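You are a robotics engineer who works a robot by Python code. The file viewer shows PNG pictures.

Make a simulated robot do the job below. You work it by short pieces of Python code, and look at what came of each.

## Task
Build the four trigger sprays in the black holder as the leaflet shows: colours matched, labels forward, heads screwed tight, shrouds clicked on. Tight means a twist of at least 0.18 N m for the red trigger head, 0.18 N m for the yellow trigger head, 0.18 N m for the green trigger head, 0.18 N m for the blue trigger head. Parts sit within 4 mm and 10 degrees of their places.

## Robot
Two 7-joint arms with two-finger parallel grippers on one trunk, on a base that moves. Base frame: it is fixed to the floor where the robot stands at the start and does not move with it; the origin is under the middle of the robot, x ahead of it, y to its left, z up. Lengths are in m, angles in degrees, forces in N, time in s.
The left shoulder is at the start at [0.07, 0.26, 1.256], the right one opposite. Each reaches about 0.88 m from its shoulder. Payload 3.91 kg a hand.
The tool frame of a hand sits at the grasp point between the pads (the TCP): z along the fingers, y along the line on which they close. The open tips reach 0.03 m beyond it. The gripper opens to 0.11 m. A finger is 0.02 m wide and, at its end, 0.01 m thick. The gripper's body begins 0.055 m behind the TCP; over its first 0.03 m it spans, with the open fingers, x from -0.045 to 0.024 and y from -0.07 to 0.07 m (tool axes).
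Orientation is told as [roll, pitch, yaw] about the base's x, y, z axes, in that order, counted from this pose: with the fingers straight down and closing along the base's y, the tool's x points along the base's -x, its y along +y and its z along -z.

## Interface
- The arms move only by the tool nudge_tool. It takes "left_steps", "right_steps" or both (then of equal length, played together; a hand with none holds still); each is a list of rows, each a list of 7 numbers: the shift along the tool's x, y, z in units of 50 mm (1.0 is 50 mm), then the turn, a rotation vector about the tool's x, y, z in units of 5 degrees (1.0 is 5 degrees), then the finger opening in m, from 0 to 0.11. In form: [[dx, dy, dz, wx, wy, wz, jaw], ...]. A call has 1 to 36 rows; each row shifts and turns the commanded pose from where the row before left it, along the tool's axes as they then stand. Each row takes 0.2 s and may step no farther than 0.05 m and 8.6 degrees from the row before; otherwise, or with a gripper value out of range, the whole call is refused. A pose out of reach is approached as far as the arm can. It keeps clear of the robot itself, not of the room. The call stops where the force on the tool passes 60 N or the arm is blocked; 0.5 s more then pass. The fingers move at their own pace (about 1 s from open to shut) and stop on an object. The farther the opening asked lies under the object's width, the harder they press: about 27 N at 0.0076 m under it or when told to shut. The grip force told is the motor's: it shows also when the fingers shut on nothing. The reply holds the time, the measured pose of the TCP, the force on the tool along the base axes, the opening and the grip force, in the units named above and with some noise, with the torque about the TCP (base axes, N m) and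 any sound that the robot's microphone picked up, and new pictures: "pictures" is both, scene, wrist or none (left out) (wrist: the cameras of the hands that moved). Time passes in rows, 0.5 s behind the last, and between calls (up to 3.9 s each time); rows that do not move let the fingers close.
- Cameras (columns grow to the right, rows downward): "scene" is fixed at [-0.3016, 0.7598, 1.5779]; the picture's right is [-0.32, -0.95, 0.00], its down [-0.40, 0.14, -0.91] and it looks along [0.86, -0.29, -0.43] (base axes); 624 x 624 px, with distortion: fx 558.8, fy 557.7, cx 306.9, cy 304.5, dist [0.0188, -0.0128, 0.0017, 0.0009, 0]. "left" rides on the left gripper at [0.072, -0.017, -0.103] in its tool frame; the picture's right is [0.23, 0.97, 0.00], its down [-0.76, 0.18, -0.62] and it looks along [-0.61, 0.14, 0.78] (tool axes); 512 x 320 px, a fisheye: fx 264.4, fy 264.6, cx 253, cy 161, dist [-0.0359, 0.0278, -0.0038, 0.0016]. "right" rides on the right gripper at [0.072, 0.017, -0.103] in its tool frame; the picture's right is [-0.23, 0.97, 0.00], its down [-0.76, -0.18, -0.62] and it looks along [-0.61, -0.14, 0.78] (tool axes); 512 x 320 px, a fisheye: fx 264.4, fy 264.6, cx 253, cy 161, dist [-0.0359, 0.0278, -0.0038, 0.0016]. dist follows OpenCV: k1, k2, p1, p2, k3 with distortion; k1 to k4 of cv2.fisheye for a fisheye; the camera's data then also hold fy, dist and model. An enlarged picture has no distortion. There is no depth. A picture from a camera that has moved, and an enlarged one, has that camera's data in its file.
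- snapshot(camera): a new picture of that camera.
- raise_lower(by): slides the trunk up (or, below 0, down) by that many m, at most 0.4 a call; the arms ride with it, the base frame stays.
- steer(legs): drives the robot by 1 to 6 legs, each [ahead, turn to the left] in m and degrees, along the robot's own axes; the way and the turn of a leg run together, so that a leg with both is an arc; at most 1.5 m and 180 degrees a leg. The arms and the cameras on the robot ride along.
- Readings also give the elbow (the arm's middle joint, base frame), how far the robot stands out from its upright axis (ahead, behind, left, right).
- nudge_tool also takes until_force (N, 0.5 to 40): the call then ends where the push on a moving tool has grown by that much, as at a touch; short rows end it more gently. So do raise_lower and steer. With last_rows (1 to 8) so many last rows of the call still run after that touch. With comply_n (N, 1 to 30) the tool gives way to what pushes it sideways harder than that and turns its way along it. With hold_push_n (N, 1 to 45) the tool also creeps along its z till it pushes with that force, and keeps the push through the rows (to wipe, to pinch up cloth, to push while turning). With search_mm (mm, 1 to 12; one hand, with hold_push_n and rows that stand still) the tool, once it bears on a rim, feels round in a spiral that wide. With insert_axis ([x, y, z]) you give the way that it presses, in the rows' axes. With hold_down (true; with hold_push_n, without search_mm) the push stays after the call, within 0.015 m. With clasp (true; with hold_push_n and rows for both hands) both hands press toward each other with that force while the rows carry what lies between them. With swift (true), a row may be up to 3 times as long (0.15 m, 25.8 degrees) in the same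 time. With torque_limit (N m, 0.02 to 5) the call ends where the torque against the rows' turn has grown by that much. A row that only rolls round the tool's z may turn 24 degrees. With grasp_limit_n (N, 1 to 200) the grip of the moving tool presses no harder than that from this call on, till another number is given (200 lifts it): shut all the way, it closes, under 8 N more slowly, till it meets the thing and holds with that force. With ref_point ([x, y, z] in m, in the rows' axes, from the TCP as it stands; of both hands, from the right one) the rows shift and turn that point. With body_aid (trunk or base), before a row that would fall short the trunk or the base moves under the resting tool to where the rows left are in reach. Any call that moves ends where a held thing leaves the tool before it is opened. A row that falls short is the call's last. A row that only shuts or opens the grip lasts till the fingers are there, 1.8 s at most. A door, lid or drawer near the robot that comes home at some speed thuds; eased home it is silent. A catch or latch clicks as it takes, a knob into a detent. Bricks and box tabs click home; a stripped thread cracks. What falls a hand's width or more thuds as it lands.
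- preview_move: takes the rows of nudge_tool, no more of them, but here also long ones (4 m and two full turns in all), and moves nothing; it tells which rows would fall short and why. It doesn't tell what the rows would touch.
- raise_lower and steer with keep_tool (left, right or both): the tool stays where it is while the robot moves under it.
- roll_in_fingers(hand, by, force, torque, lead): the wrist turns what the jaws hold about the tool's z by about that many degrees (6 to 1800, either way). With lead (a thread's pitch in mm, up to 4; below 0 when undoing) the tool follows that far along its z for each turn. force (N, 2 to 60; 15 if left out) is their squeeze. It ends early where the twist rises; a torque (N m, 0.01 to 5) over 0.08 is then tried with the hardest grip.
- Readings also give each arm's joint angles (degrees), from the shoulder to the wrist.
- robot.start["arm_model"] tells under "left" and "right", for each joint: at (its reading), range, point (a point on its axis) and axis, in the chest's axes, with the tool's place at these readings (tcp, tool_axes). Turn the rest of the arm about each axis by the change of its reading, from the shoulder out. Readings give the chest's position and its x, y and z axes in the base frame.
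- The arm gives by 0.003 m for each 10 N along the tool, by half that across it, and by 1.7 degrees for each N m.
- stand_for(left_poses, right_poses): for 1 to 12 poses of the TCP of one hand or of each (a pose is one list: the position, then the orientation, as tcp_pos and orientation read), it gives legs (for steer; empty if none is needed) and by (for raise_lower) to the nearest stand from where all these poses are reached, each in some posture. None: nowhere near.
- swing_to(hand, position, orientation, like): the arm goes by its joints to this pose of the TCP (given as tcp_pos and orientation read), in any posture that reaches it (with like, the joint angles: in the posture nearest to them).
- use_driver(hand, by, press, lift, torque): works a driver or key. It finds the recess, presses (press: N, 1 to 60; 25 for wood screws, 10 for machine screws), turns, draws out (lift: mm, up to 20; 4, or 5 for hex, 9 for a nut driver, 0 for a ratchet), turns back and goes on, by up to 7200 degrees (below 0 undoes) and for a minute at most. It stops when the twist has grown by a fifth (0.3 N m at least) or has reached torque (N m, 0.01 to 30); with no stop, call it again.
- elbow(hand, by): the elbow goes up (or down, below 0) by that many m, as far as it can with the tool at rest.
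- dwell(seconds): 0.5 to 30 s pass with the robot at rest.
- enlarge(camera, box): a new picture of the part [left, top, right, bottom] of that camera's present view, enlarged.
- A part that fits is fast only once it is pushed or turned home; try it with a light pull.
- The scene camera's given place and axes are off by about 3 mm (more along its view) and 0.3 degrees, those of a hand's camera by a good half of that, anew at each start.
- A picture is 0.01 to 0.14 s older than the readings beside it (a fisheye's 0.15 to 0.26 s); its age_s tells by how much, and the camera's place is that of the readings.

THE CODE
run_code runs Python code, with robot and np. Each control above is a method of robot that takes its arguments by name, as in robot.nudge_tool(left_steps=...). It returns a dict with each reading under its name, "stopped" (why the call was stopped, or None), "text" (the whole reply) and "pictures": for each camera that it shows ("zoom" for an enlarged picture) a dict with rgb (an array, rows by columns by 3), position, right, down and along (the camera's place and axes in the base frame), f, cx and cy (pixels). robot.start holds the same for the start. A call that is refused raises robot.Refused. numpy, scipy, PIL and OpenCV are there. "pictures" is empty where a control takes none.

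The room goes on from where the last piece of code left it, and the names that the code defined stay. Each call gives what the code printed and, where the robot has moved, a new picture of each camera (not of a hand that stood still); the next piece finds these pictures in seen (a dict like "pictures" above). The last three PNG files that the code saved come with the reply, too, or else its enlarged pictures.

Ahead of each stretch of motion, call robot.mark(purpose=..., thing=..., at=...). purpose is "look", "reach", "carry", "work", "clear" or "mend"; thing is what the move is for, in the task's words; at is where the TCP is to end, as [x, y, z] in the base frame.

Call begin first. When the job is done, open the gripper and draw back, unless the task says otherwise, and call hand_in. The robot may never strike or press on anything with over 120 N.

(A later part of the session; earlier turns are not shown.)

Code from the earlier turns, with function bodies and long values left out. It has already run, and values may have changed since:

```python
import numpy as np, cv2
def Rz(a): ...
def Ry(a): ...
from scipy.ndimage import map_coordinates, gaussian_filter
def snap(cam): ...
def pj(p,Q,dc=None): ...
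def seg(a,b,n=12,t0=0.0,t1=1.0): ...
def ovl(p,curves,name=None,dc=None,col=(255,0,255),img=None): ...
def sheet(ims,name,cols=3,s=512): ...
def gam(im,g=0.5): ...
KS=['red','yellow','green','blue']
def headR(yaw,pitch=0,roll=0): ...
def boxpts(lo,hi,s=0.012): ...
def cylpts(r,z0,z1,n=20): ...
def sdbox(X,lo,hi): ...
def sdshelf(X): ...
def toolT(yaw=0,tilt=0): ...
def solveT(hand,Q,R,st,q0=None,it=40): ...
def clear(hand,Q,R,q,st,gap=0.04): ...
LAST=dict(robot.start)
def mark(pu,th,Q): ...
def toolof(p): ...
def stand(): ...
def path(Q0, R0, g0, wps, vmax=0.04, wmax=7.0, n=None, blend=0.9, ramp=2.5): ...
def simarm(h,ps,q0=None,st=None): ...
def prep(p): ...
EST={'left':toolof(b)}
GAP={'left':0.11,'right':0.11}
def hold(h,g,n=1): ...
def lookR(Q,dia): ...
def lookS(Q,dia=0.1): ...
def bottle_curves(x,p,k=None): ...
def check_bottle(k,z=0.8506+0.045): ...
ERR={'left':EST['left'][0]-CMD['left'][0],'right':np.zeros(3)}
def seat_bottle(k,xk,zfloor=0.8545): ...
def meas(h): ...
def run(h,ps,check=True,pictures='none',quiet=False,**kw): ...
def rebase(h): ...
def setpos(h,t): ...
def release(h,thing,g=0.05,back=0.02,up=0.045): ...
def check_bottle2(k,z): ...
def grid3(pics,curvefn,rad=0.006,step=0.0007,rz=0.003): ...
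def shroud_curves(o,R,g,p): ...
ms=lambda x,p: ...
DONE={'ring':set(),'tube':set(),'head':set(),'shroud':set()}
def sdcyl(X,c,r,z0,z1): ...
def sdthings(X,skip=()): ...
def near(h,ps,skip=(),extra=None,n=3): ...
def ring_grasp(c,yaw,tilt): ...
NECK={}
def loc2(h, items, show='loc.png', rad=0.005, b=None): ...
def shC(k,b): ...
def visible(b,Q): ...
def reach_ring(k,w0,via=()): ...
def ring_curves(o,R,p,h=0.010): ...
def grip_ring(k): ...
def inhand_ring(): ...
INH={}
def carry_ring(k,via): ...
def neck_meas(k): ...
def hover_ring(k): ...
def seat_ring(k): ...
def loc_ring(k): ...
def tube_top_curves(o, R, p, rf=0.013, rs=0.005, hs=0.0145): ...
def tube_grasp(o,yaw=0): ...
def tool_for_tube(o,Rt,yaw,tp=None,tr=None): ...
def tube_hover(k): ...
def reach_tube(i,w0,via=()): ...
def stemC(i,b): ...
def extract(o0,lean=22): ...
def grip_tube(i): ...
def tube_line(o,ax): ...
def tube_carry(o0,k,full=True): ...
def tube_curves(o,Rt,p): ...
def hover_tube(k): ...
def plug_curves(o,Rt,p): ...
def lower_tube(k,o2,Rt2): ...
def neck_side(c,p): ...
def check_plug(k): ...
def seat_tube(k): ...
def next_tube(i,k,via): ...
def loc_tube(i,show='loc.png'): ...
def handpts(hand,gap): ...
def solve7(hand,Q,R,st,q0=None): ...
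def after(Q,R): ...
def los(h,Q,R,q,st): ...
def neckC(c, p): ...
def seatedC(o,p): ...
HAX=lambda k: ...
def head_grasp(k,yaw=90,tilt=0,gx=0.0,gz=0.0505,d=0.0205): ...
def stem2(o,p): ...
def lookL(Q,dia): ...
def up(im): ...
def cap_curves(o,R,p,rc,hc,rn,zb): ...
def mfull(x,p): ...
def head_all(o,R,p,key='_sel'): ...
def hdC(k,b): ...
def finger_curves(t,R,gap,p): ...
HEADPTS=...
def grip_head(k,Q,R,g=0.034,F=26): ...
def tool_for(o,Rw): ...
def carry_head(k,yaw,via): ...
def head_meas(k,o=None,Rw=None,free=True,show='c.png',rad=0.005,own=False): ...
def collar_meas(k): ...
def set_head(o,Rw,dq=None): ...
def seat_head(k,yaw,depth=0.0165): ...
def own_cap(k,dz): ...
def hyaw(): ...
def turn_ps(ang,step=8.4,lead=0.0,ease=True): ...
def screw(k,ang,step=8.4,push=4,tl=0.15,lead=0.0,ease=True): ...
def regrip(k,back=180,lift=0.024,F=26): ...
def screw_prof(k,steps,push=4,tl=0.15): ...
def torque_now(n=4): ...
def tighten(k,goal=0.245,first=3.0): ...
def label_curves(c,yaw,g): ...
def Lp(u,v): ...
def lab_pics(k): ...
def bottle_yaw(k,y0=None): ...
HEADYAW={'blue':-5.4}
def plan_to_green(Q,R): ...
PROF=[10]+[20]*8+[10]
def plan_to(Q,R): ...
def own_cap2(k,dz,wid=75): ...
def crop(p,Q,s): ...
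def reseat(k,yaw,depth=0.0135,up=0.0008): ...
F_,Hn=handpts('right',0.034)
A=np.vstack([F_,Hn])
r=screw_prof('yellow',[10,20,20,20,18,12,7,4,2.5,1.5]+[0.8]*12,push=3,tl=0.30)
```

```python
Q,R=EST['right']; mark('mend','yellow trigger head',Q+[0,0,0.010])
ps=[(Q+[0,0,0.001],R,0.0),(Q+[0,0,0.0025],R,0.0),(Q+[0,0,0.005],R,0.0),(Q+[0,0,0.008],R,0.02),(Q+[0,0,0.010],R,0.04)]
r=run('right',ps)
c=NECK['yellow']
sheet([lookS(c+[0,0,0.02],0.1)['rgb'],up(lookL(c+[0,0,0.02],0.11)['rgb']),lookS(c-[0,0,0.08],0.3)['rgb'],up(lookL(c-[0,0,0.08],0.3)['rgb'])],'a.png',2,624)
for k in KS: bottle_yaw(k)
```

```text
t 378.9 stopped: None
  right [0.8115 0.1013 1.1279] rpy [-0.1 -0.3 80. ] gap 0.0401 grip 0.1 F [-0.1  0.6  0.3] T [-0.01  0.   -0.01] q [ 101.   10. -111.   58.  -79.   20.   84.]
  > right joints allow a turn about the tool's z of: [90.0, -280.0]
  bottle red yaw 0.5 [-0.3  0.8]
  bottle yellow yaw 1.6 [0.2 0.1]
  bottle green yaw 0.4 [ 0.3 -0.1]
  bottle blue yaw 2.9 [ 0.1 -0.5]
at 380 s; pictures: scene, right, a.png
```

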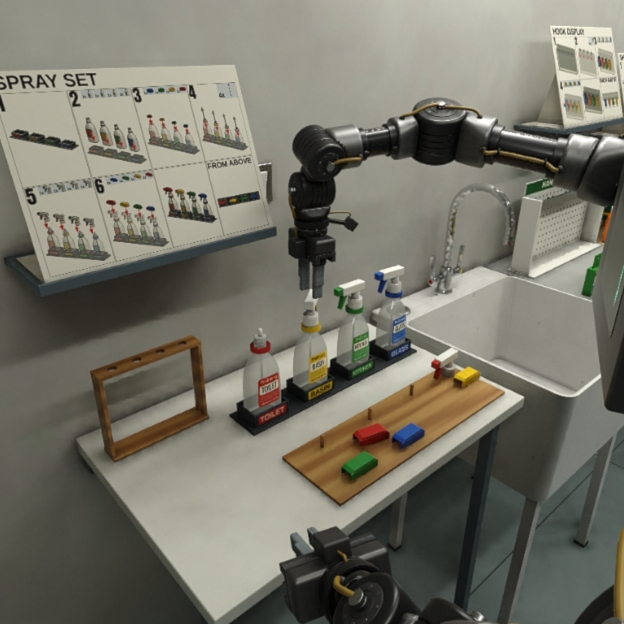

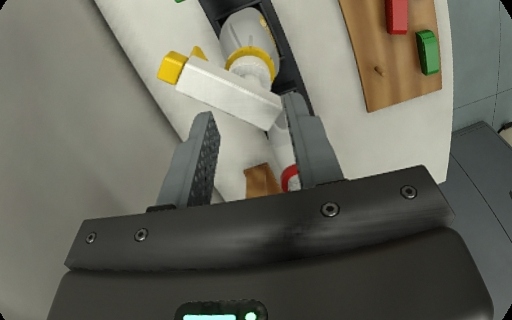

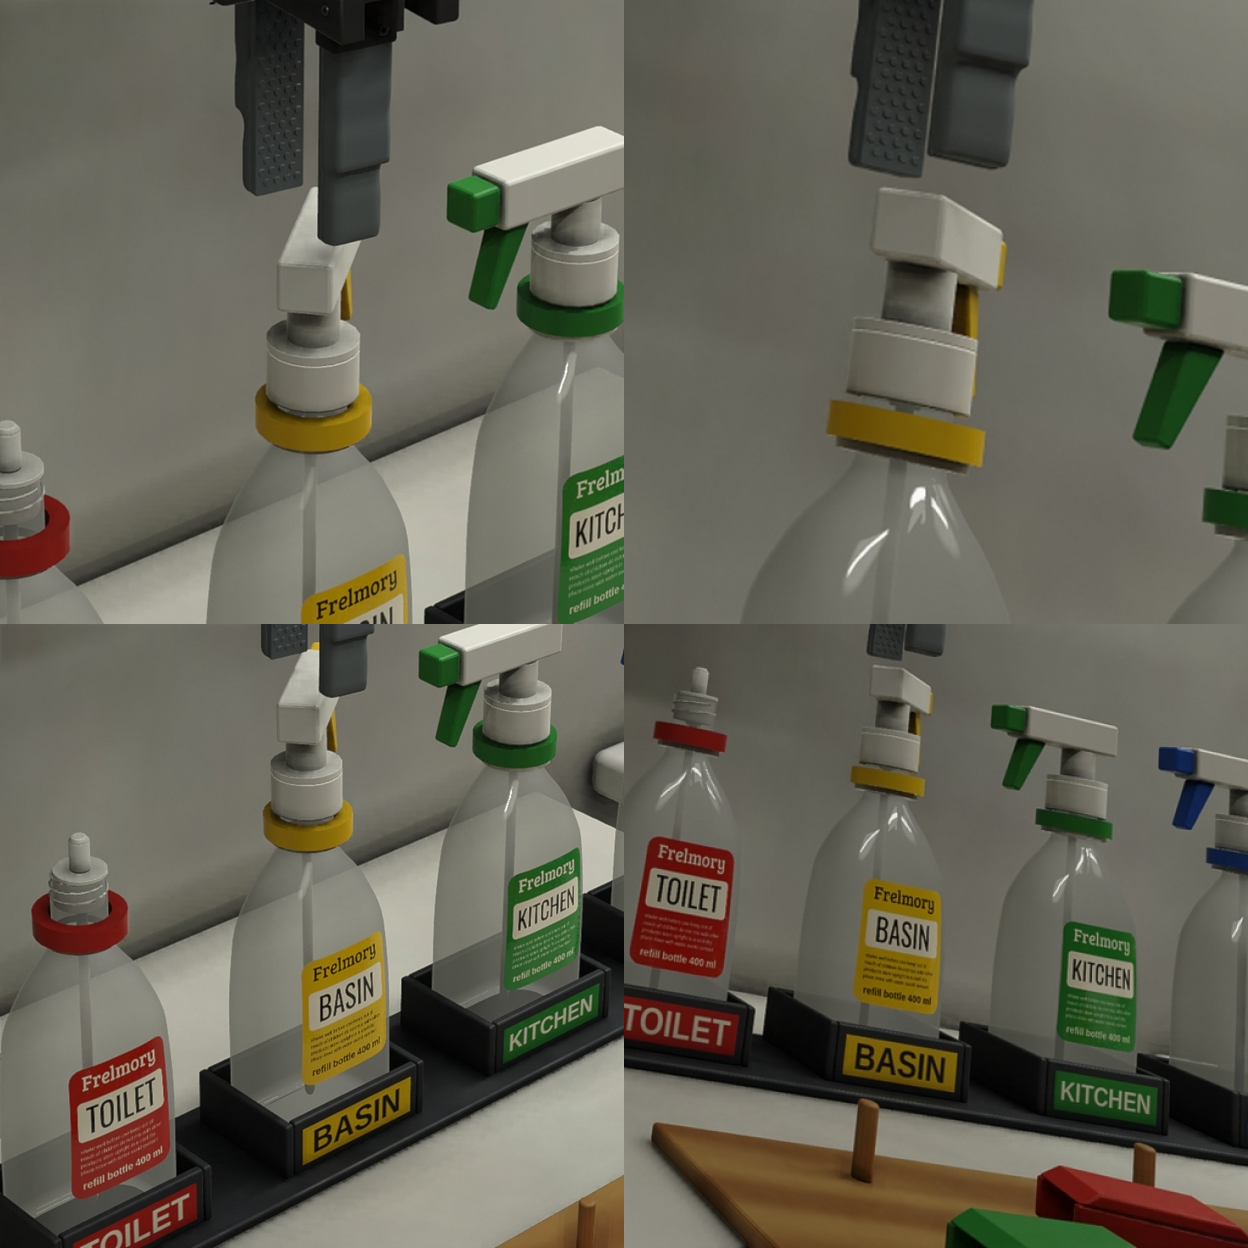

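```python
def head_scan(k,yaws,dz):
    o=NECK[k]+[0.0007,-0.001,dz]; pp=[lookS(o+[0,0,0.03]),lookL(o+[0,0,0.03],0.13)]; sc=[]
    for y in yaws:
        s=0
        for p in pp:
            q=dict(p); prep(p); U=pj(p,np.vstack(head_all(o,headR(y),q))); s+=map_coordinates(p['_m'],[U[:,1],U[:,0]],order=1).mean()
        sc.append((s,y))
    return head_meas(k,o,headR(max(sc)[1]),rad=0.003)
oy,Ry_=head_scan('yellow',np.arange(-150,-105,2.0),-0.0145)
b=snap('right'); C=head_all(oy-[0.0005,-0.0008,0],Ry_,dict(b)); 
b=loc2('right',[(C,0.10)],b=b); t,Rt=toolof(b); print(t,EST['right'][0],(t-EST['right'][0])*1000)
Q,R=EST['right']; pp=[lookS(Q),lookL(Q,0.11)]; d=grid3(pp,lambda p:finger_curves(Q,R,0.0401,p),0.005,0.0004,0.005); print('fingers by scene+left',d*1000)
```

```text
n [150, 179] rms 0.69
  cap-neck mm [  1.3  -1.3 -14.9] axis lean deg [-0.26 -0.24] yaw -141.8
n [146] rms 0.58
  cor [ 3.3  0.4 -3.6] [ 0.16  0.05 -0.14]
[0.814  0.103  1.1248] [0.8132 0.1016 1.1296] [ 0.7588  1.3836 -4.797 ]
fingers by scene+left [ 1.4  0.2 -3.4]
at 380 s; pictures: c.png, loc.png
```

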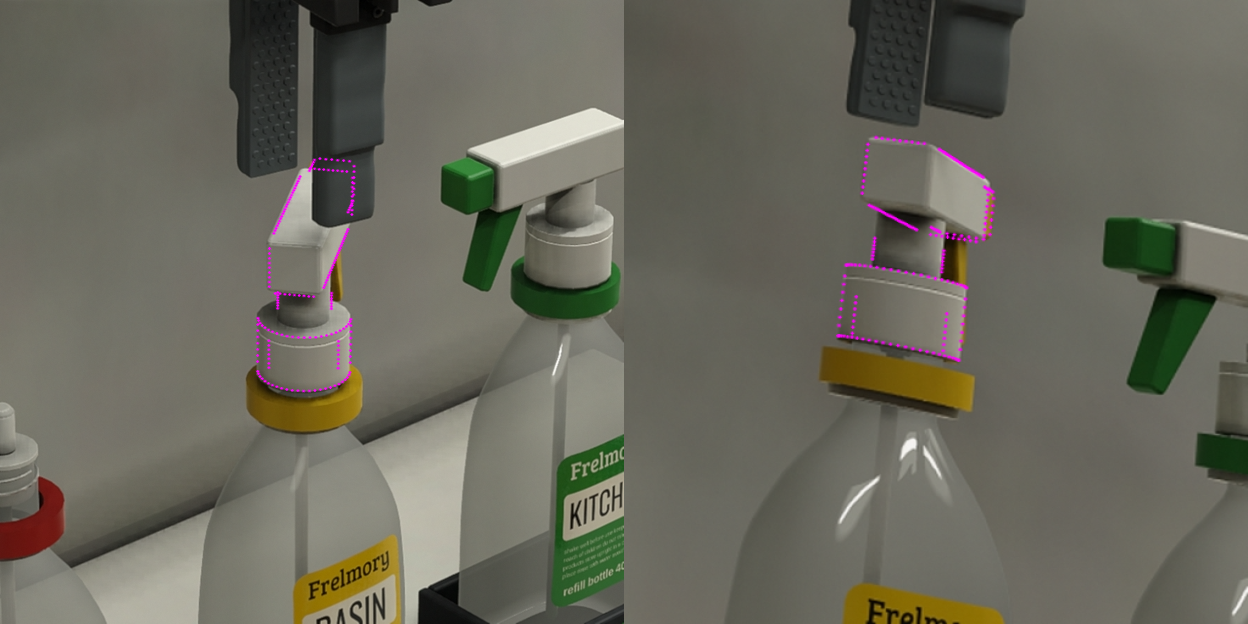

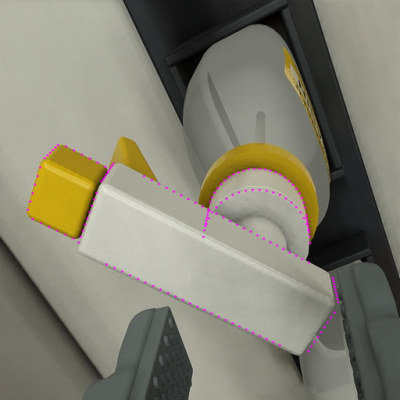

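```python
setpos('right',np.array([0.8142,0.1025,1.1255]))
def grip_on(k,yh,ty,dz,F=26,purpose='work'):
    Rv=toolT(ty,0); Q1=NECK[k]+[0.0003,-0.0003,dz+0.070]; Q,R=EST['right']; mark(purpose,k+' trigger head',Q1)
    ps=path(Q,R,GAP['right'],[(np.r_[Q1[:2],Q[2]],Rv,0.034)],wmax=8.0,ramp=1.0); Qh=ps[-1][0]
    ps+=[(Qh+(Q1-Qh)*f,Rv,0.034) for f in(0.1,0.45,0.8,1.0)]+[(Q1,Rv,0.0)]
    r=run('right',ps,grasp_limit_n=F,until_force=8)
    INH['p']=np.array([0,0,0.070]); INH['R']=Rv.T@headR(yh); assert not r['stopped'] and 0.017<r['right_finger_gap']<0.021; return r
r=grip_on('yellow',-141.8,128.2,-0.0149,purpose='mend')
r=screw_prof('yellow',[8,17,18,18,17,17,8.2]); assert not r['stopped']
o,Rw=head_meas('yellow',own=True)
Q,R=EST['right']; pp=[lookS(Q),lookL(Q,0.11)]; d=grid3(pp,lambda p:finger_curves(Q,R,0.0187,p),0.004,0.0004,0.005); print('fingers by scene+left',d*1000,'TCP over cap',Q[2]+d[2]-o[2])
```

```text
err mm [ 3.2  1.1 -4.5]
t 384.1 stopped: None
  right [0.8121 0.101  1.0986] rpy [  0.   -0.2 128. ] gap 0.0191 grip 26.8 F [-0.3 -0.5  0.9] T [-0.    0.02  0.02] q [ 104.    8. -125.   62.  -66.   27.   44.]
  > right joints allow a turn about the tool's z of: [140.0, -230.0]
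t 386.0 stopped: None
  right [0.8131 0.1019 1.0969] rpy [-0.1 -0.3 24.6] gap 0.0189 grip 26.9 F [0.8 0.3 4.2] T [0.04 0.01 0.05] q [  95.   10. -102.   54.  -84.   10.  136.]
  > right joints allow a turn about the tool's z of: [30.0, -330.0]
  est [0.815  0.1031 1.0929] meas [0.815  0.1031 1.0929]
  head yaw by hand -141.8 -> 115.0
n [158, 168] rms 0.65
  cap-neck mm [  0.8  -1.6 -15.6] axis lean deg [-0.63 -0.42] yaw 116.1
fingers by scene+left [ 1.6 -4.   1.8] TCP over cap 0.06938983050227243
at 386 s; pictures: scene, right, c.png
```

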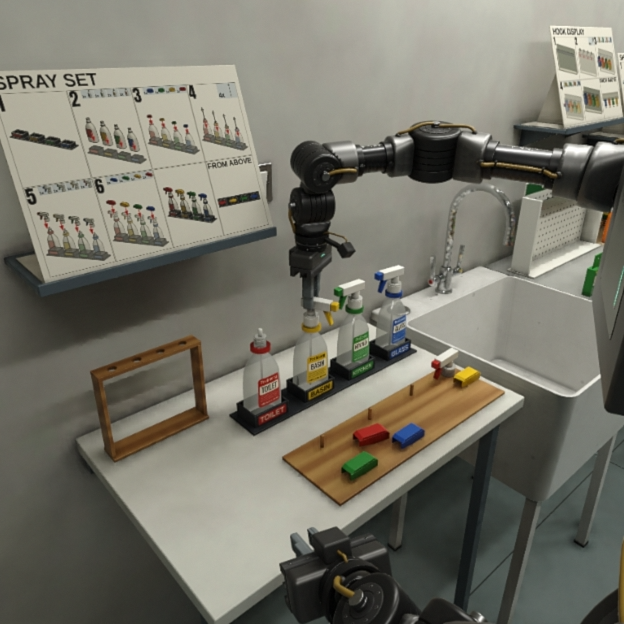

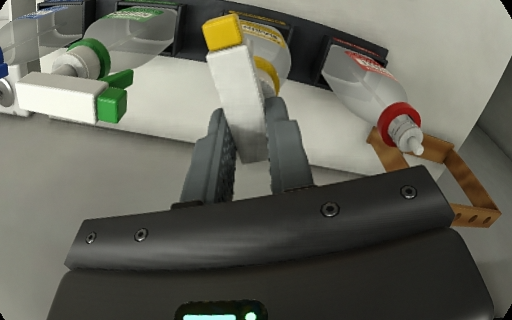

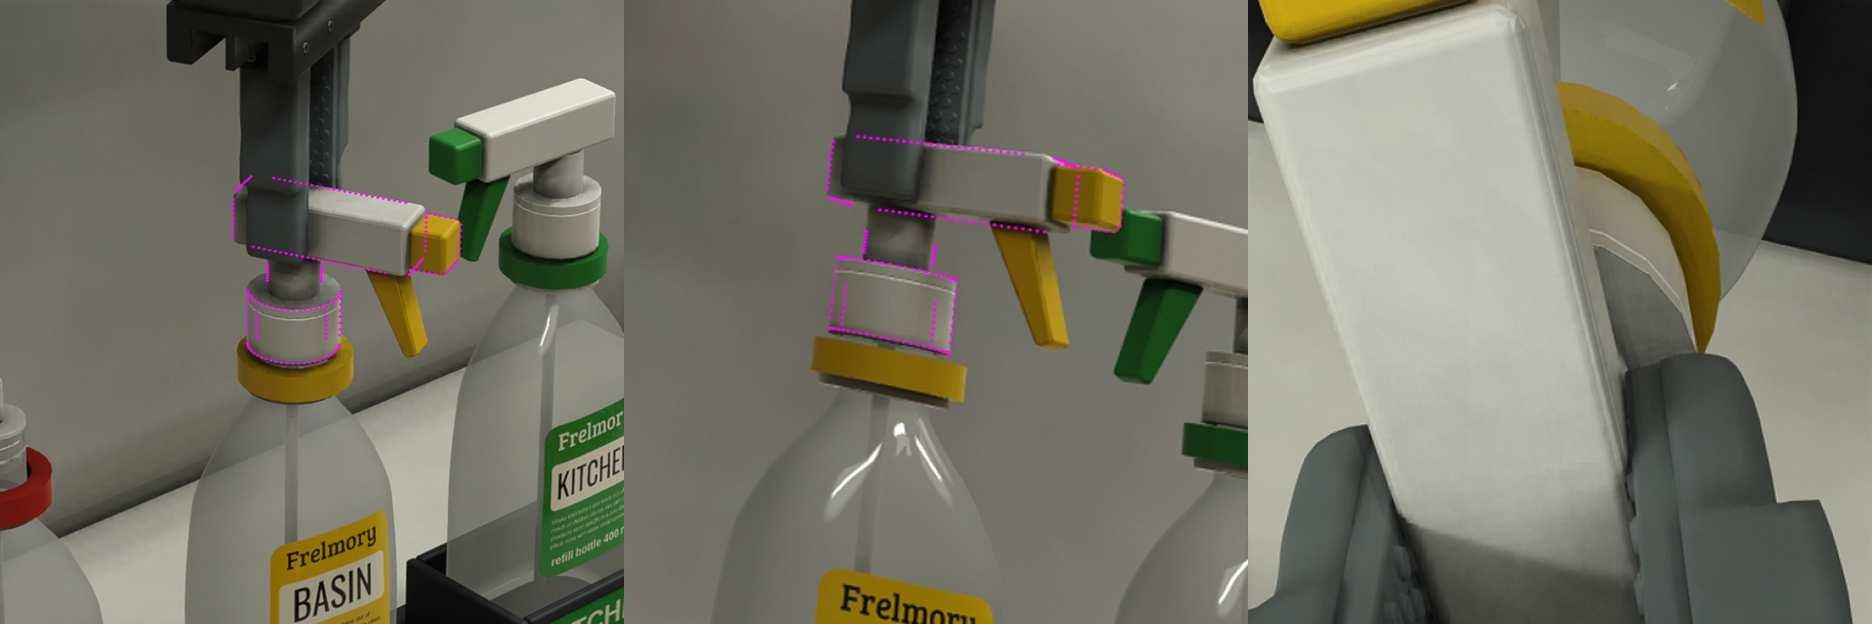

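```python
def regrip2(k,dz,back=180,lift=0.027,F=26,sink=0.0015):
    Q,R=EST['right']; yh=hyaw(); ty=np.degrees(np.arctan2(-R[1,0],-R[0,0])); Rv=toolT(ty,0)
    Q1=np.r_[Q[:2],Q[2]+sink]; mark('work',k+' trigger head',Q1); z=np.array([0,0,1.])
    ps=[(Q,R,0.034),(Q1+z*lift*0.4,Rv,0.034),(Q1+z*lift*0.85,Rv,0.034),(Q1+z*lift,Rv,0.034)]
    w=np.r_[0.5,np.ones(int(np.ceil(back/23.5))-1),0.5]
    ps+=[(Q1+z*lift,Rz(a)@Rv,0.034) for a in np.cumsum(w)/w.sum()*back]; R2=Rz(back)@Rv
    ps+=[(Q1+z*lift*f,R2,0.034) for f in(0.85,0.5,0.15,0)]+[(Q1,R2,0.0)]
    r=run('right',ps,grasp_limit_n=F,until_force=8)
    INH['p']=np.array([0,0,0.070]); INH['R']=R2.T@headR(yh); assert not r['stopped'] and 0.017<r['right_finger_gap']<0.021; return r
r=regrip2('yellow',-0.0156)
r=screw_prof('yellow',[10,20,20,20,18,12,7,4,2.5,1.5]+[0.8]*12,push=3,tl=0.30)
o,Rw=head_meas('yellow',own=True); bottle_yaw('yellow')
```

```text
t 391.6 stopped: None
  right [0.8119 0.1011 1.0994] rpy [   0.2   -0.1 -155.3] gap 0.0189 grip 26.9 F [-0.1  0.1  2.8] T [-0.06 -0.01 -0.01] q [ 104.    8. -128.   63.  -64.   28.  -31.]
  > right joints allow a turn about the tool's z of: [210.0, -150.0]
t 398.0 stopped: stopped in row 20 (right hand): the torque grew by the amount asked; the commanded pose is now the measured one
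  right [0.811  0.1027 1.0974] rpy [-0.3 -0.2 83.5] gap 0.0189 grip 26.8 F [-0.4  0.4  1.6] T [ 0.06 -0.01  0.01] q [  95.   10. -101.   54.  -84.    9.   77.]
  > right joints allow a turn about the tool's z of: [90.0, -270.0]
  > stopped in row 20 (right hand): the torque grew by the amount asked; the commanded pose is now the measured one
  est [0.8143 0.1037 1.0931] meas [0.8143 0.1037 1.0931]
  head yaw by hand 115.0 -> -6.5
n [169, 167] rms 0.7
  cap-neck mm [ -0.3  -2.3 -16.5] axis lean deg [-0.06 -0.19] yaw -6.5
  bottle yellow yaw -5.5 [-0.1 -0.7]
at 398 s; pictures: scene, right, c.png
```

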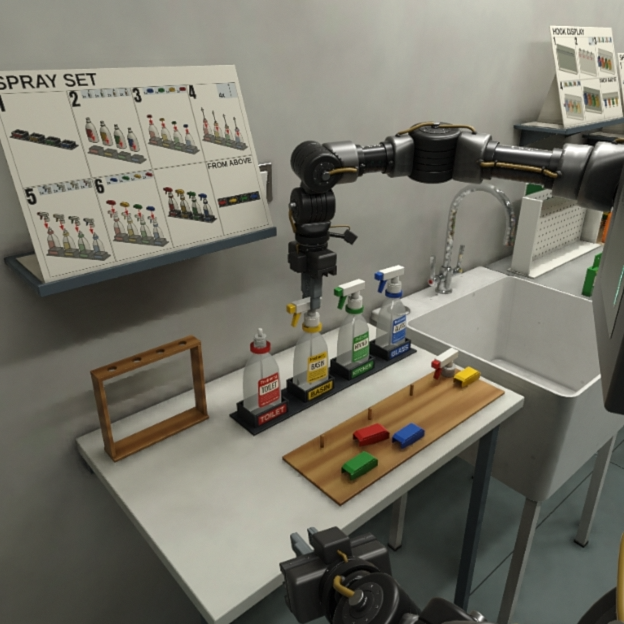

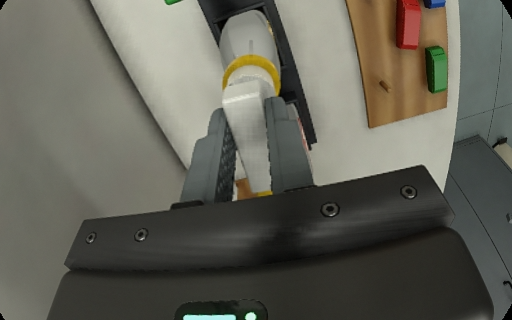

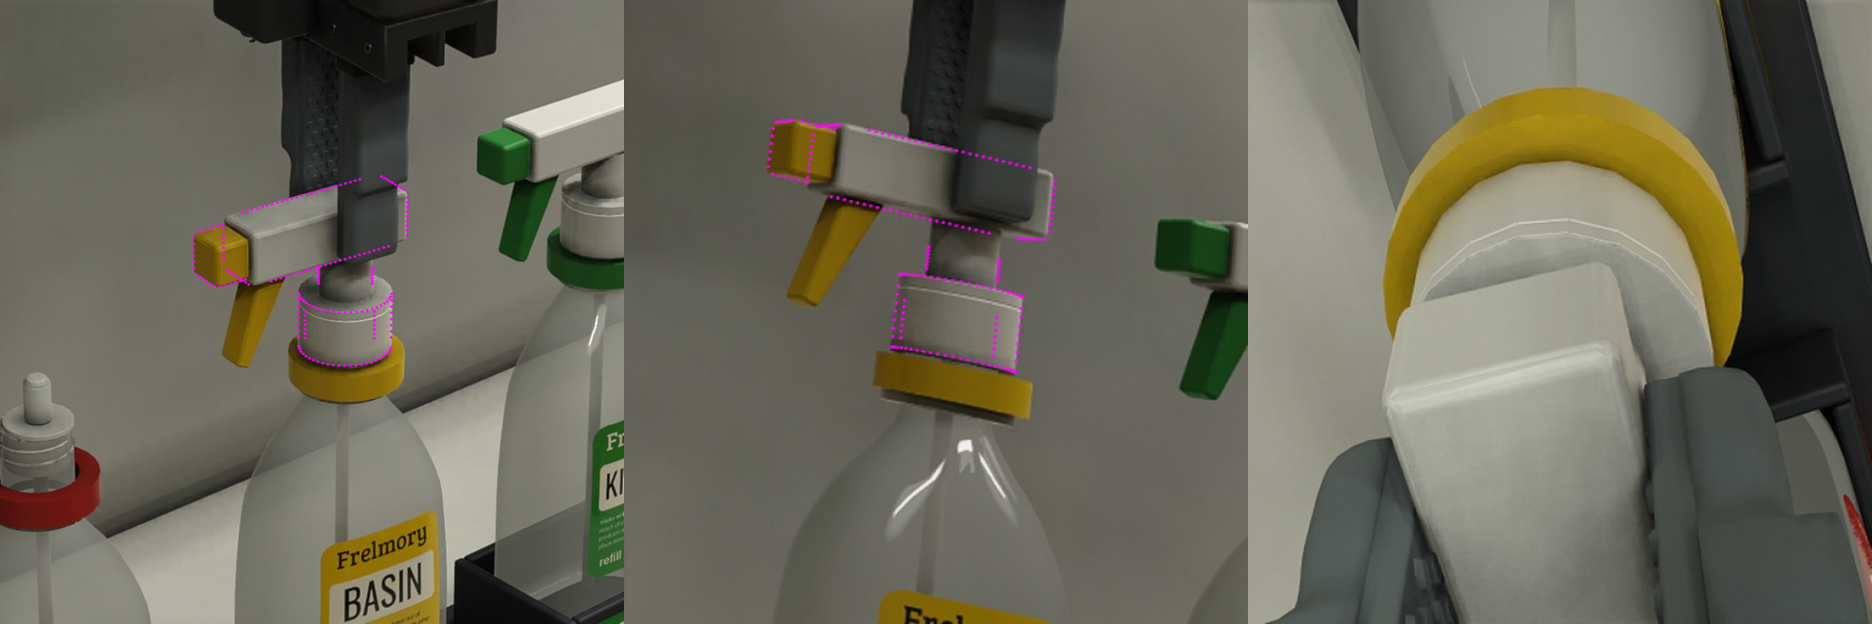

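```python
print([j['range'] for j in robot.start['arm_model']['right']['joints']] if 'joints' in robot.start['arm_model']['right'] else robot.start['arm_model']['right'])
print(stand())
```

```text
{'at': [136.86, -10.29, -102.28, 74.52, -83.65, 49.88, 172.46], 'range': [[-66.0, 170.0], [-23.0, 147.0], [-147.0, 147.0], [2.0, 144.0], [-84.0, 84.0], [-115.0, 115.0], [-172.0, 172.0]], 'point': [[0.0698, -0.1881, 0.0], [0.0698, -0.2604, 0.0], [0.1462, -0.2402, 0.0815], [0.3255, -0.1631, 0.2633], [0.395, 0.0604, 0.2705], [0.4538, 0.0526, 0.2206], [0.4538, 0.0526, 0.1656]], 'axis': [[0.0, -1.0, -0.0002], [0.7297, 0.0001, -0.6837], [0.6727, 0.1784, 0.718], [-0.739, 0.2092, 0.6404], [0.6387, -0.0847, 0.7648], [0.1312, 0.9914, 0.0003], [0.0002, 0.0002, -1.0]], 'slides': [False, False, False, False, False, False, False], 'tcp': [0.4538, 0.0526, 0.0306], 'tool_axes': [[-1.0, -0.0001, -0.0002], [-0.0001, 1.0, 0.0002], [0.0002, 0.0002, -1.0]]}
(0.1569, 0.0276, 49.1, 1.3561)
at 398 s; pictures: none, as the robot has not moved
```

```python
DONE['head'].add('yellow')
G=NECK['red']+[0,0,0.0385]
def scan(tilt,st,yaws,h='right',flip=False,q0=None,back=0.0,pr=True):
    q=np.array(LAST[h+'_joint angles'],float) if q0 is None else q0; out=[]
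    for y in yaws:
        R=toolT(y,tilt) if not flip else toolT(y+180,-tilt); Q=G-R[:,2]*(0.0205+back)
        q,e,m=solveT(h,Q,R,st,q,40); c=clear(h,Q,R,q,st,0.034); out.append((y,e*1000,m,c[0]*1000,c[1]*1000,*q))
    if pr:
        for o in out: print('  ',np.round(o).astype(int))
    return np.array(out)
st=stand()
for tilt in (35,42):
    print('tilt',tilt); scan(tilt,st,range(120,-100,-15))
```

```text
tilt 35
   [ 120    0   22    2   -2   93    2 -125   35  -37   56   57]
   [ 105    0   34    8    6   92   11 -109   51  -44   32   66]
   [  90    0   38   10   11   91   15 -103   63  -44   14   81]
   [  75    0   39   16   17   90   17 -101   71  -45    0   97]
   [  60    0   36   27   33   91   15 -101   75  -48  -12  114]
   [  45    0   31   36   57   93   11 -104   76  -53  -19  134]
   [  30    0   25   41   73   96    5 -109   73  -59  -21  154]
   [  15    0   19   48   81   98   -3 -115   66  -65  -17  172]
   [   0    0   11   53   88   97  -12 -119   53  -71  -11  184]
   [ -15    0   -1   48   80   93  -24 -128   27  -76    1  186]
   [ -30    0  -42   41   65   93  -36 -189   30  -45   55  232]
   [ -45    1  -70   36   41   84  -31 -217   10    0   83  283]
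   [ -60   33  -70   25   41   80  -28 -217    2    0   95  295]
   [ -75   59  -67    5   33   80  -27 -214    2    0  101  306]
   [ -90   81  -62   -7   20   81  -26 -209    2    0  106  318]
tilt 42
   [ 120    0   26   18   14   91    6 -121   35  -33   57   57]
   [ 105    0   38   24   26   89   15 -105   54  -39   31   65]
   [ 90   0  43  28  31  87  20 -98  67 -39  11  79]
   [ 75   0  44  33  37  86  21 -96  76 -40  -6  93]
   [ 60   0  41  39  49  86  20 -95  81 -43 -20 109]
   [ 45   0  34  46  71  88  15 -98  82 -50 -31 129]
   [  30    0   26   55   91   92    8 -105   78  -58  -33  153]
   [  15    0   18   62   99   96   -2 -114   70  -66  -28  175]
   [   0    0   11   67  106   96  -12 -119   56  -73  -20  188]
   [ -15    0    1   62   96   88  -22 -103   24  -81  -32  178]
   [ -30    0    7   55   70   68  -16  -45   37  -32 -102  121]
   [-45  10  -4  46  60  76 -27 -48   7   0 -94 105]
   [ -60   43   -4   37   55   76  -27  -46    7    0 -102  115]
   [ -75   73   -3   15   44   76  -26  -42    7    0 -109  126]
   [ -90   98   -1    1   27   76  -24  -36    7    0 -115  138]
at 398 s; pictures: none, as the robot has not moved
```

```python
TILT=42
Qg,Rg=head_grasp('red',90,TILT,gz=0.0495)
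def plan_to(Q,R):
    return path(Q,R,0.034,[(Q+[0,0,0.032],R,0.034),(np.array([0.74,0.04,1.135]),toolT(88,5),0.034),(np.array([0.66,-0.17,1.05]),toolT(90,28),0.034),(Qg-Rg[:,2]*0.085,Rg,0.034),(Qg-Rg[:,2]*0.045,Rg,0.034,0.5)],blend=1.0)
Q,R=EST['right']; ps=plan_to(Q-ERR['right'],Rz(6)@R); q=simarm('right',ps); print(near('right',ps[2:]))
q=simarm('right',[(Qg,Rg,0.034)],q); print(near('right',[(Qg,Rg,0.034)]))
def red_pose(ty,yh,dz,back=0.0,tilt=None):
    R=toolT(ty,tilt or TILT); isB=abs(np.cos(np.radians(ty-90-yh)))<0.5
    Gp=NECK['red']+[0,0,dz+0.0495]+(headR(yh)[:,0]*0.01955 if isB else 0)
    return Gp-R[:,2]*(0.0205+back),R,isB
Rh=headR(0)@Ry(0.0); inR=toolT(90,TILT).T@Rh; inp=toolT(90,TILT).T@(-Rh[:,2]*0.0495)+[0,0,0.0205]
tf=lambda o,y:(np.array(o)-headR(y)@inR.T@inp,headR(y)@inR.T,0.0)
c=NECK['red']
wc=[(Qg+[0,0,0.06],Rg,0.0),tf([0.68,-0.02,1.03],-12),tf([0.73,0.20,1.07],-35),tf(c+[0,0,0.027],-35),(*tf(c+[0,0,0.008],-10),0.4)]
ps=path(Qg,Rg,0.0,wc,blend=0.9); q=simarm('right',ps,q); print(near('right',[(a,b_,0.018) for a,b_,_ in ps[2:]],extra=HEADPTS@inR.T+inp,skip=('head red',)))
for yh in(-70,-160,-250,-340):
    for back in(0,0.045):
        P=[red_pose(ty,yh-(110-ty) if back==0 else ty-110+yh,-0.011,back) for ty in range(110,15,-10)]; g=0.096 if P[0][2] else 0.034
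        print(yh,back,P[0][2],end=''); q=simarm('right',[(a,b_,g) for a,b_,_ in P],q); print('     ',near('right',[(a,b_,g) for a,b_,_ in P],n=2))
```

```text
sim right 17 rows; err 0.000 margin 15 hand-shelf 0.040 arm-shelf 0.042 q7 47..102 end q [  58.   85. -101.  117.  -22.    6.   47.]
[('bottle yellow', 11.1), ('head red', 16.9), ('bottle green', 28.3)]
  sim right 1 rows; err 0.000 margin 31 hand-shelf 0.286 arm-shelf 0.300 q7 47..47 end q [  53.   78. -100.  113.  -18.    2.   47.]
[('head red', 7.5), ('shroud yellow', 14.7), ('board', 37.4)]
  sim right 27 rows; err 0.000 margin 13 hand-shelf 0.011 arm-shelf 0.034 q7 47..136 end q [ 89.  21. -99.  75. -39.   1.  91.]
[('bottle red', 8.0), ('bottle yellow', 35.4), ('shroud yellow', 42.8)]
-70 0 True  sim right 10 rows; err 0.000 margin 16 hand-shelf 0.019 arm-shelf 0.016 q7 61..163 end q [  91.    6. -102.   76.  -68.  -37.  163.]
      [('bottle yellow', -2.4), ('bottle red', 24.1)]
-70 0.045 True  sim right 10 rows; err 0.000 margin 17 hand-shelf 0.003 arm-shelf 0.043 q7 68..180 end q [ 102.    3. -115.   86.  -67.  -28.  180.]
      [('bottle yellow', 8.7), ('bottle red', 53.2)]
-160 0 False  sim right 10 rows; err 0.000 margin 17 hand-shelf 0.022 arm-shelf 0.022 q7 80..164 end q [  91.    3. -103.   72.  -67.  -36.  164.]
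      [('bottle red', 12.3), ('bottle yellow', 14.1)]
-160 0.045 False  sim right 10 rows; err 0.000 margin 17 hand-shelf 0.011 arm-shelf 0.050 q7 71..180 end q [ 102.    1. -114.   83.  -67.  -27.  180.]
      [('bottle yellow', 33.9), ('bottle red', 48.7)]
-250 0 True  sim right 10 rows; err 0.000 margin 17 hand-shelf 0.027 arm-shelf 0.028 q7 81..163 end q [  91.   -0. -102.   69.  -67.  -35.  163.]
      [('bottle yellow', 14.1), ('bottle red', 23.1)]
-250 0.045 True  sim right 10 rows; err 0.000 margin 17 hand-shelf 0.015 arm-shelf 0.056 q7 71..179 end q [ 101.   -2. -114.   80.  -67.  -26.  179.]
      [('bottle yellow', 27.9), ('bottle red', 53.0)]
-340 0 False  sim right 10 rows; err 0.000 margin 17 hand-shelf 0.022 arm-shelf 0.022 q7 81..164 end q [  91.    3. -103.   72.  -67.  -36.  164.]
      [('bottle red', 12.3), ('bottle yellow', 14.1)]
-340 0.045 False  sim right 10 rows; err 0.000 margin 17 hand-shelf 0.011 arm-shelf 0.050 q7 71..180 end q [ 102.    1. -114.   83.  -67.  -27.  180.]
      [('bottle yellow', 33.9), ('bottle red', 48.7)]
at 398 s; pictures: none, as the robot has not moved
```

```python
Q,R=EST['right']; Qt=np.array([0.8142,0.1025,1.0965])
cc=Qt+[0,-0.02,0.09]; pS=lookS(cc,0.25); pL=lookL(cc,0.25)
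def boxC(lo,hi,t,R):
    P=np.array([[x,y,z] for x in(lo[0],hi[0]) for y in(lo[1],hi[1]) for z in(lo[2],hi[2])]); C=[]
    for i in range(8):
        for j in range(i+1,8):
            if (P[i]!=P[j]).sum()==1: C.append(seg(P[i],P[j],14,0,1)@R.T+t)
    return C
F_,Hn=handpts('right',0.019)
Cs=boxC([-.025,-.07,-.105],[.025,.07,-.055],Qt,R)+[Hn[-40:]@R.T+Qt]
sheet([gam(pS['rgb']),up(gam(pL['rgb'])),ovl(pS,Cs,img=gam(pS['rgb'])),up(ovl(pL,Cs,img=gam(pL['rgb'])))],'a.png',2,700)
```

```text
at 398 s; pictures: a.png
```

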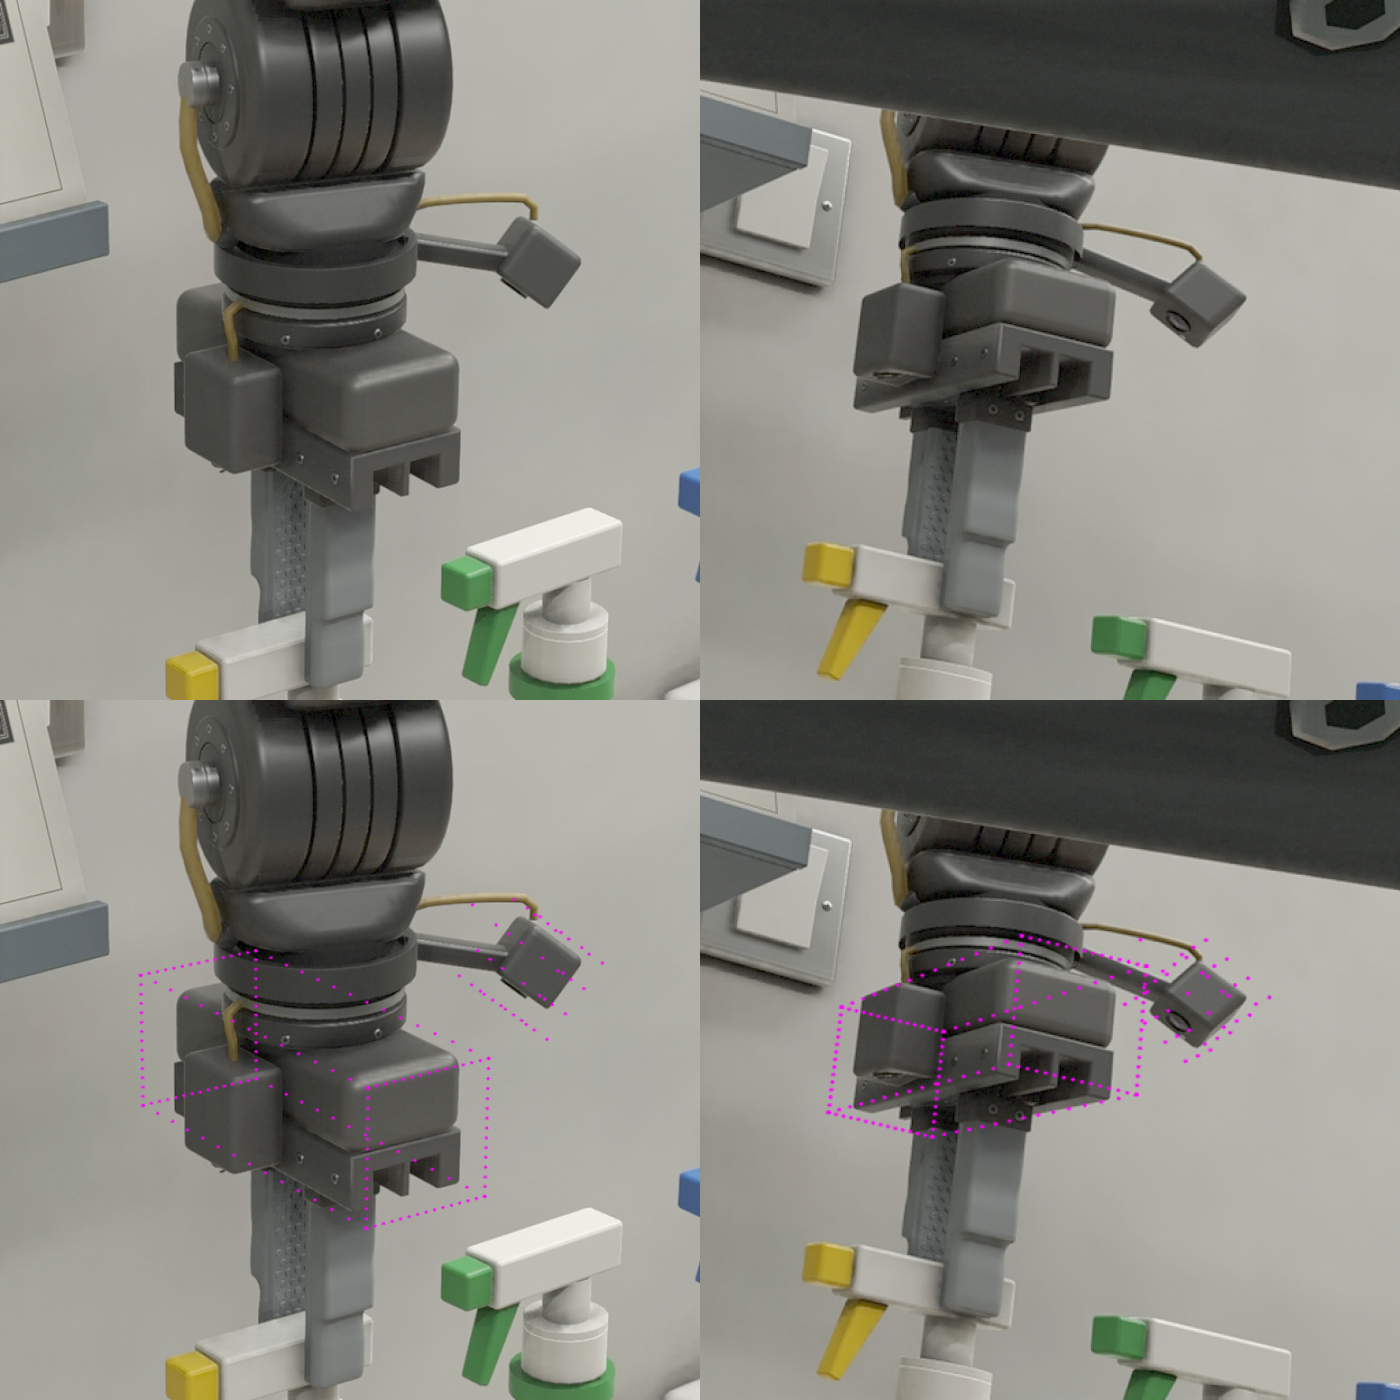

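```python
def handpts(hand,gap):
    sy=-1 if hand=='left' else 1
    F=np.vstack([boxpts([-.01,gap/2,0],[.01,gap/2+.01,.03],.006),boxpts([-.011,gap/2,-.055],[.011,gap/2+.015,0],.01),boxpts([-.018,gap/2,-.072],[.018,gap/2+.016,-.05],.01)]); F=np.vstack([F,F*[1,-1,1]])
    Rc=np.array([[0.23*-sy,0.97,0],[-.76,-0.18*sy,-.62],[-.61,-0.14*sy,.78]]).T
    cam=boxpts([-.014,-.014,-.028],[.014,.014,.003],.007)@Rc.T+[0.072,0.017*sy,-0.103]
    return F,np.vstack([boxpts([-.024,-.059,-.102],[.024,.059,-.055],.008),boxpts([-.045,-.02,-.105],[-.02,.02,-.065],.008),cylpts(.037,-.105,-.138),cylpts(.031,-.138,-.165),cam,[[0.06,0.014*sy,-0.138]]])
_sd_old=sdthings
HEADYAW['yellow']=0.0
def sdthings(X,skip=()):
    dn=set(DONE['head']); DONE['head'].clear(); tb=set(DONE['tube']); DONE['tube']-=dn
    try: out=_sd_old(X,skip)
    finally: DONE['head']|=dn; DONE['tube']|=tb
    for k in dn:
        if 'top '+k in skip: continue
        Y=(X-NECK[k]-[0,0,-0.0167])@headR(HEADYAW.get(k,0))
        d=np.minimum.reduce([sdbox(Y,[-.0205,-.0097,.039],[.06,.0097,.0595]),sdcyl(Y,(0,0),.017,0,.022),sdcyl(Y,(0,0),.0097,0,.04),sdbox(Y,[.03,-.006,.005],[.055,.006,.04])])
        if k in DONE['shroud']: d=np.minimum(d,sdbox(Y,[-.026,-.0135,.037],[.05,.0135,.066]))
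        out['top '+k]=d.min()
    return out
def clr(Q,R,g,q):
    q,e,m=solveT('right',Q,R,st,q,25); c=clear('right',Q,R,q,st,g); n=near('right',[(Q,R,g)],skip=('bottle red',),n=1)[0][1]
    return q,(c[0]*1000,c[1]*1000,n,q[6],m)
q00=np.array([88,20,-100,70,-40,5,85.])
for tilt in(40,42,44):
  for y1 in(110,114,118):
    res=[]
    for y0 in(y1-180,y1-270,y1-360):
      for back in(0,0.042):
        q=q00.copy()
        for ty in np.linspace(y1,y1-90,10):
            Q_,R_,isB=red_pose(ty,y0-(y1-ty),-0.011,back,tilt); q,o_=clr(Q_,R_,0.096 if isB else 0.034,q); res.append(o_)
    res=np.array(res); print(tilt,y1,'hand-shelf %.0f arm-shelf %.0f things %.0f q7max %.0f margin %.0f'%(res[:,0].min(),res[:,1].min(),res[:,2].min(),res[:,3].max(),res[:,4].min()))
```

```text
40 110 hand-shelf 2 arm-shelf 10 things 1 q7max 179 margin 19
40 114 hand-shelf -2 arm-shelf 7 things 4 q7max 174 margin 21
40 118 hand-shelf -4 arm-shelf 4 things 8 q7max 169 margin 17
42 110 hand-shelf 5 arm-shelf 16 things 0 q7max 181 margin 19
42 114 hand-shelf 2 arm-shelf 12 things 3 q7max 175 margin 21
42 118 hand-shelf -1 arm-shelf 10 things 7 q7max 170 margin 19
44 110 hand-shelf 10 arm-shelf 22 things -0 q7max 182 margin 18
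44 114 hand-shelf 7 arm-shelf 18 things 2 q7max 176 margin 20
44 118 hand-shelf 1 arm-shelf 15 things 6 q7max 170 margin 20
at 398 s; pictures: none, as the robot has not moved
```

```python
def tight(Q,R,g):
    F,Hn=handpts('right',g); A=np.vstack([F,Hn]); X=A@R.T+Q; s=sdshelf(X); i=np.argmin(s); return A[i].round(3)
for tilt in(42,):
  y1=112
  for y0 in(y1-180,y1-270,y1-360):
    q=q00.copy(); print('head yaw at start',y0)
    for ty in [112,105,98,90,80,60,40,22]:
        Q_,R_,isB=red_pose(ty,y0-(y1-ty),-0.0135,0,tilt); g=0.08 if isB else 0.019; q,o_=clr(Q_,R_,g,q)
        rad=-np.array([np.cos(np.radians(ty)),np.sin(np.radians(ty)),0])
        q2,o2=clr(Q_+[0,0,0.031],R_,g+0.016,q); q3,o3=clr(Q_+[0,0,0.031]+rad*0.05,R_,g+0.016,q)
        print('  ',ty,isB,np.round(o_),'| up',np.round(o2),'| up+out',np.round(o3),tight(Q_+[0,0,0.031]+rad*0.05,R_,g))
```

```text
head yaw at start -68
   112 True [20. 15. 33. 62. 29.] | up [-2. 12. 54. 63. 30.] | up+out [20. 54. 18. 58. 31.] [-0.045 -0.02  -0.097]
   105 True [23. 21. 27. 64. 34.] | up [ 4. 20. 57. 66. 35.] | up+out [27. 68. 21. 63. 40.] [-0.045 -0.02  -0.089]
   98 True [26. 26. 24. 69. 38.] | up [ 5. 26. 54. 71. 39.] | up+out [32. 75. 25. 70. 43.] [-0.045 -0.02  -0.089]
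   90 True [28. 30. 21. 76. 41.] | up [ 7. 30. 51. 78. 42.] | up+out [36. 79. 31. 78. 43.] [-0.045 -0.02  -0.081]
   80 True [30. 33. 20. 86. 44.] | up [ 7. 32. 51. 88. 43.] | up+out [38. 82. 41. 89. 43.] [-0.045  0.    -0.081]
   60 True [ 38.  42.  32. 106.  41.] | up [  9.  44.  54. 110.  39.] | up+out [ 45.  93.  25. 114.  38.] [-0.045 -0.013 -0.073]
   40 True [ 44.  66.  15. 132.  31.] | up [ 21.  71.  37. 138.  30.] | up+out [ 57. 121.  10. 149.  28.] [-0.045 -0.02  -0.065]
   22 True [ 55.  93.   1. 163.  21.] | up [ 35.  92.  20. 169.  22.] | up+out [ 72. 136.  13. 184.  20.] [-0.045 -0.02  -0.065]
head yaw at start -158
   112 False [23. 22. 26. 59. 34.] | up [ 4. 20. 55. 61. 35.] | up+out [26. 66. 20. 57. 37.] [-0.045 -0.02  -0.089]
   105 False [26. 26. 23. 64. 38.] | up [ 6. 25. 54. 66. 39.] | up+out [30. 73. 21. 64. 42.] [-0.045 -0.02  -0.089]
   98 False [27. 29. 21. 71. 41.] | up [ 7. 28. 51. 73. 41.] | up+out [34. 78. 24. 72. 43.] [-0.045 -0.02  -0.081]
   90 False [29. 31. 20. 78. 43.] | up [ 7. 30. 51. 81. 43.] | up+out [36. 80. 26. 81. 43.] [-0.045 -0.02  -0.081]
   80 False [32. 35. 28. 88. 44.] | up [ 7. 34. 55. 91. 42.] | up+out [38. 83. 23. 92. 42.] [-0.045 -0.02  -0.081]
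   60 False [ 41.  49.  33. 109.  40.] | up [ 17.  52.  52. 112.  38.] | up+out [ 48.  98.  20. 117.  37.] [-0.045 -0.02  -0.073]
   40 False [ 51.  79.  33. 134.  30.] | up [ 32.  82.  48. 140.  29.] | up+out [ 63. 128.  27. 152.  27.] [-0.045 -0.02  -0.065]
   22 False [ 61.  97.  44. 163.  20.] | up [ 41.  95.  49. 169.  21.] | up+out [ 78. 137.  42. 184.  19.] [-0.045 -0.02  -0.065]
head yaw at start -248
   112 True [28. 29. 23. 60. 38.] | up [ 7. 27. 54. 62. 39.] | up+out [32. 73. 35. 59. 40.] [-0.045 -0.02  -0.089]
   105 True [29. 31. 20. 66. 41.] | up [ 7. 30. 51. 69. 42.] | up+out [34. 78. 44. 67. 42.] [-0.045 -0.02  -0.081]
   98 True [30. 33. 20. 73. 43.] | up [ 7. 32. 51. 75. 43.] | up+out [36. 80. 39. 74. 43.] [-0.045 -0.02  -0.081]
   90 True [34. 36. 25. 81. 44.] | up [10. 34. 54. 83. 43.] | up+out [37. 83. 31. 83. 43.] [-0.045 -0.02  -0.081]
   80 True [40. 40. 33. 90. 44.] | up [18. 40. 59. 93. 42.] | up+out [42. 87. 24. 94. 42.] [-0.045 -0.02  -0.081]
   60 True [ 50.  60.  31. 111.  40.] | up [ 30.  65.  50. 115.  37.] | up+out [ 57. 106.  16. 120.  36.] [-0.045 -0.02  -0.073]
   40 True [ 60.  91.  30. 136.  29.] | up [ 41.  91.  42. 142.  28.] | up+out [ 74. 135.  17. 155.  27.] [-0.045 -0.02  -0.065]
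   22 True [ 66. 103.  33. 162.  19.] | up [ 46. 100.  41. 168.  20.] | up+out [ 85. 142.  33. 184.  19.] [-0.045 -0.02  -0.065]
at 398 s; pictures: none, as the robot has not moved
```

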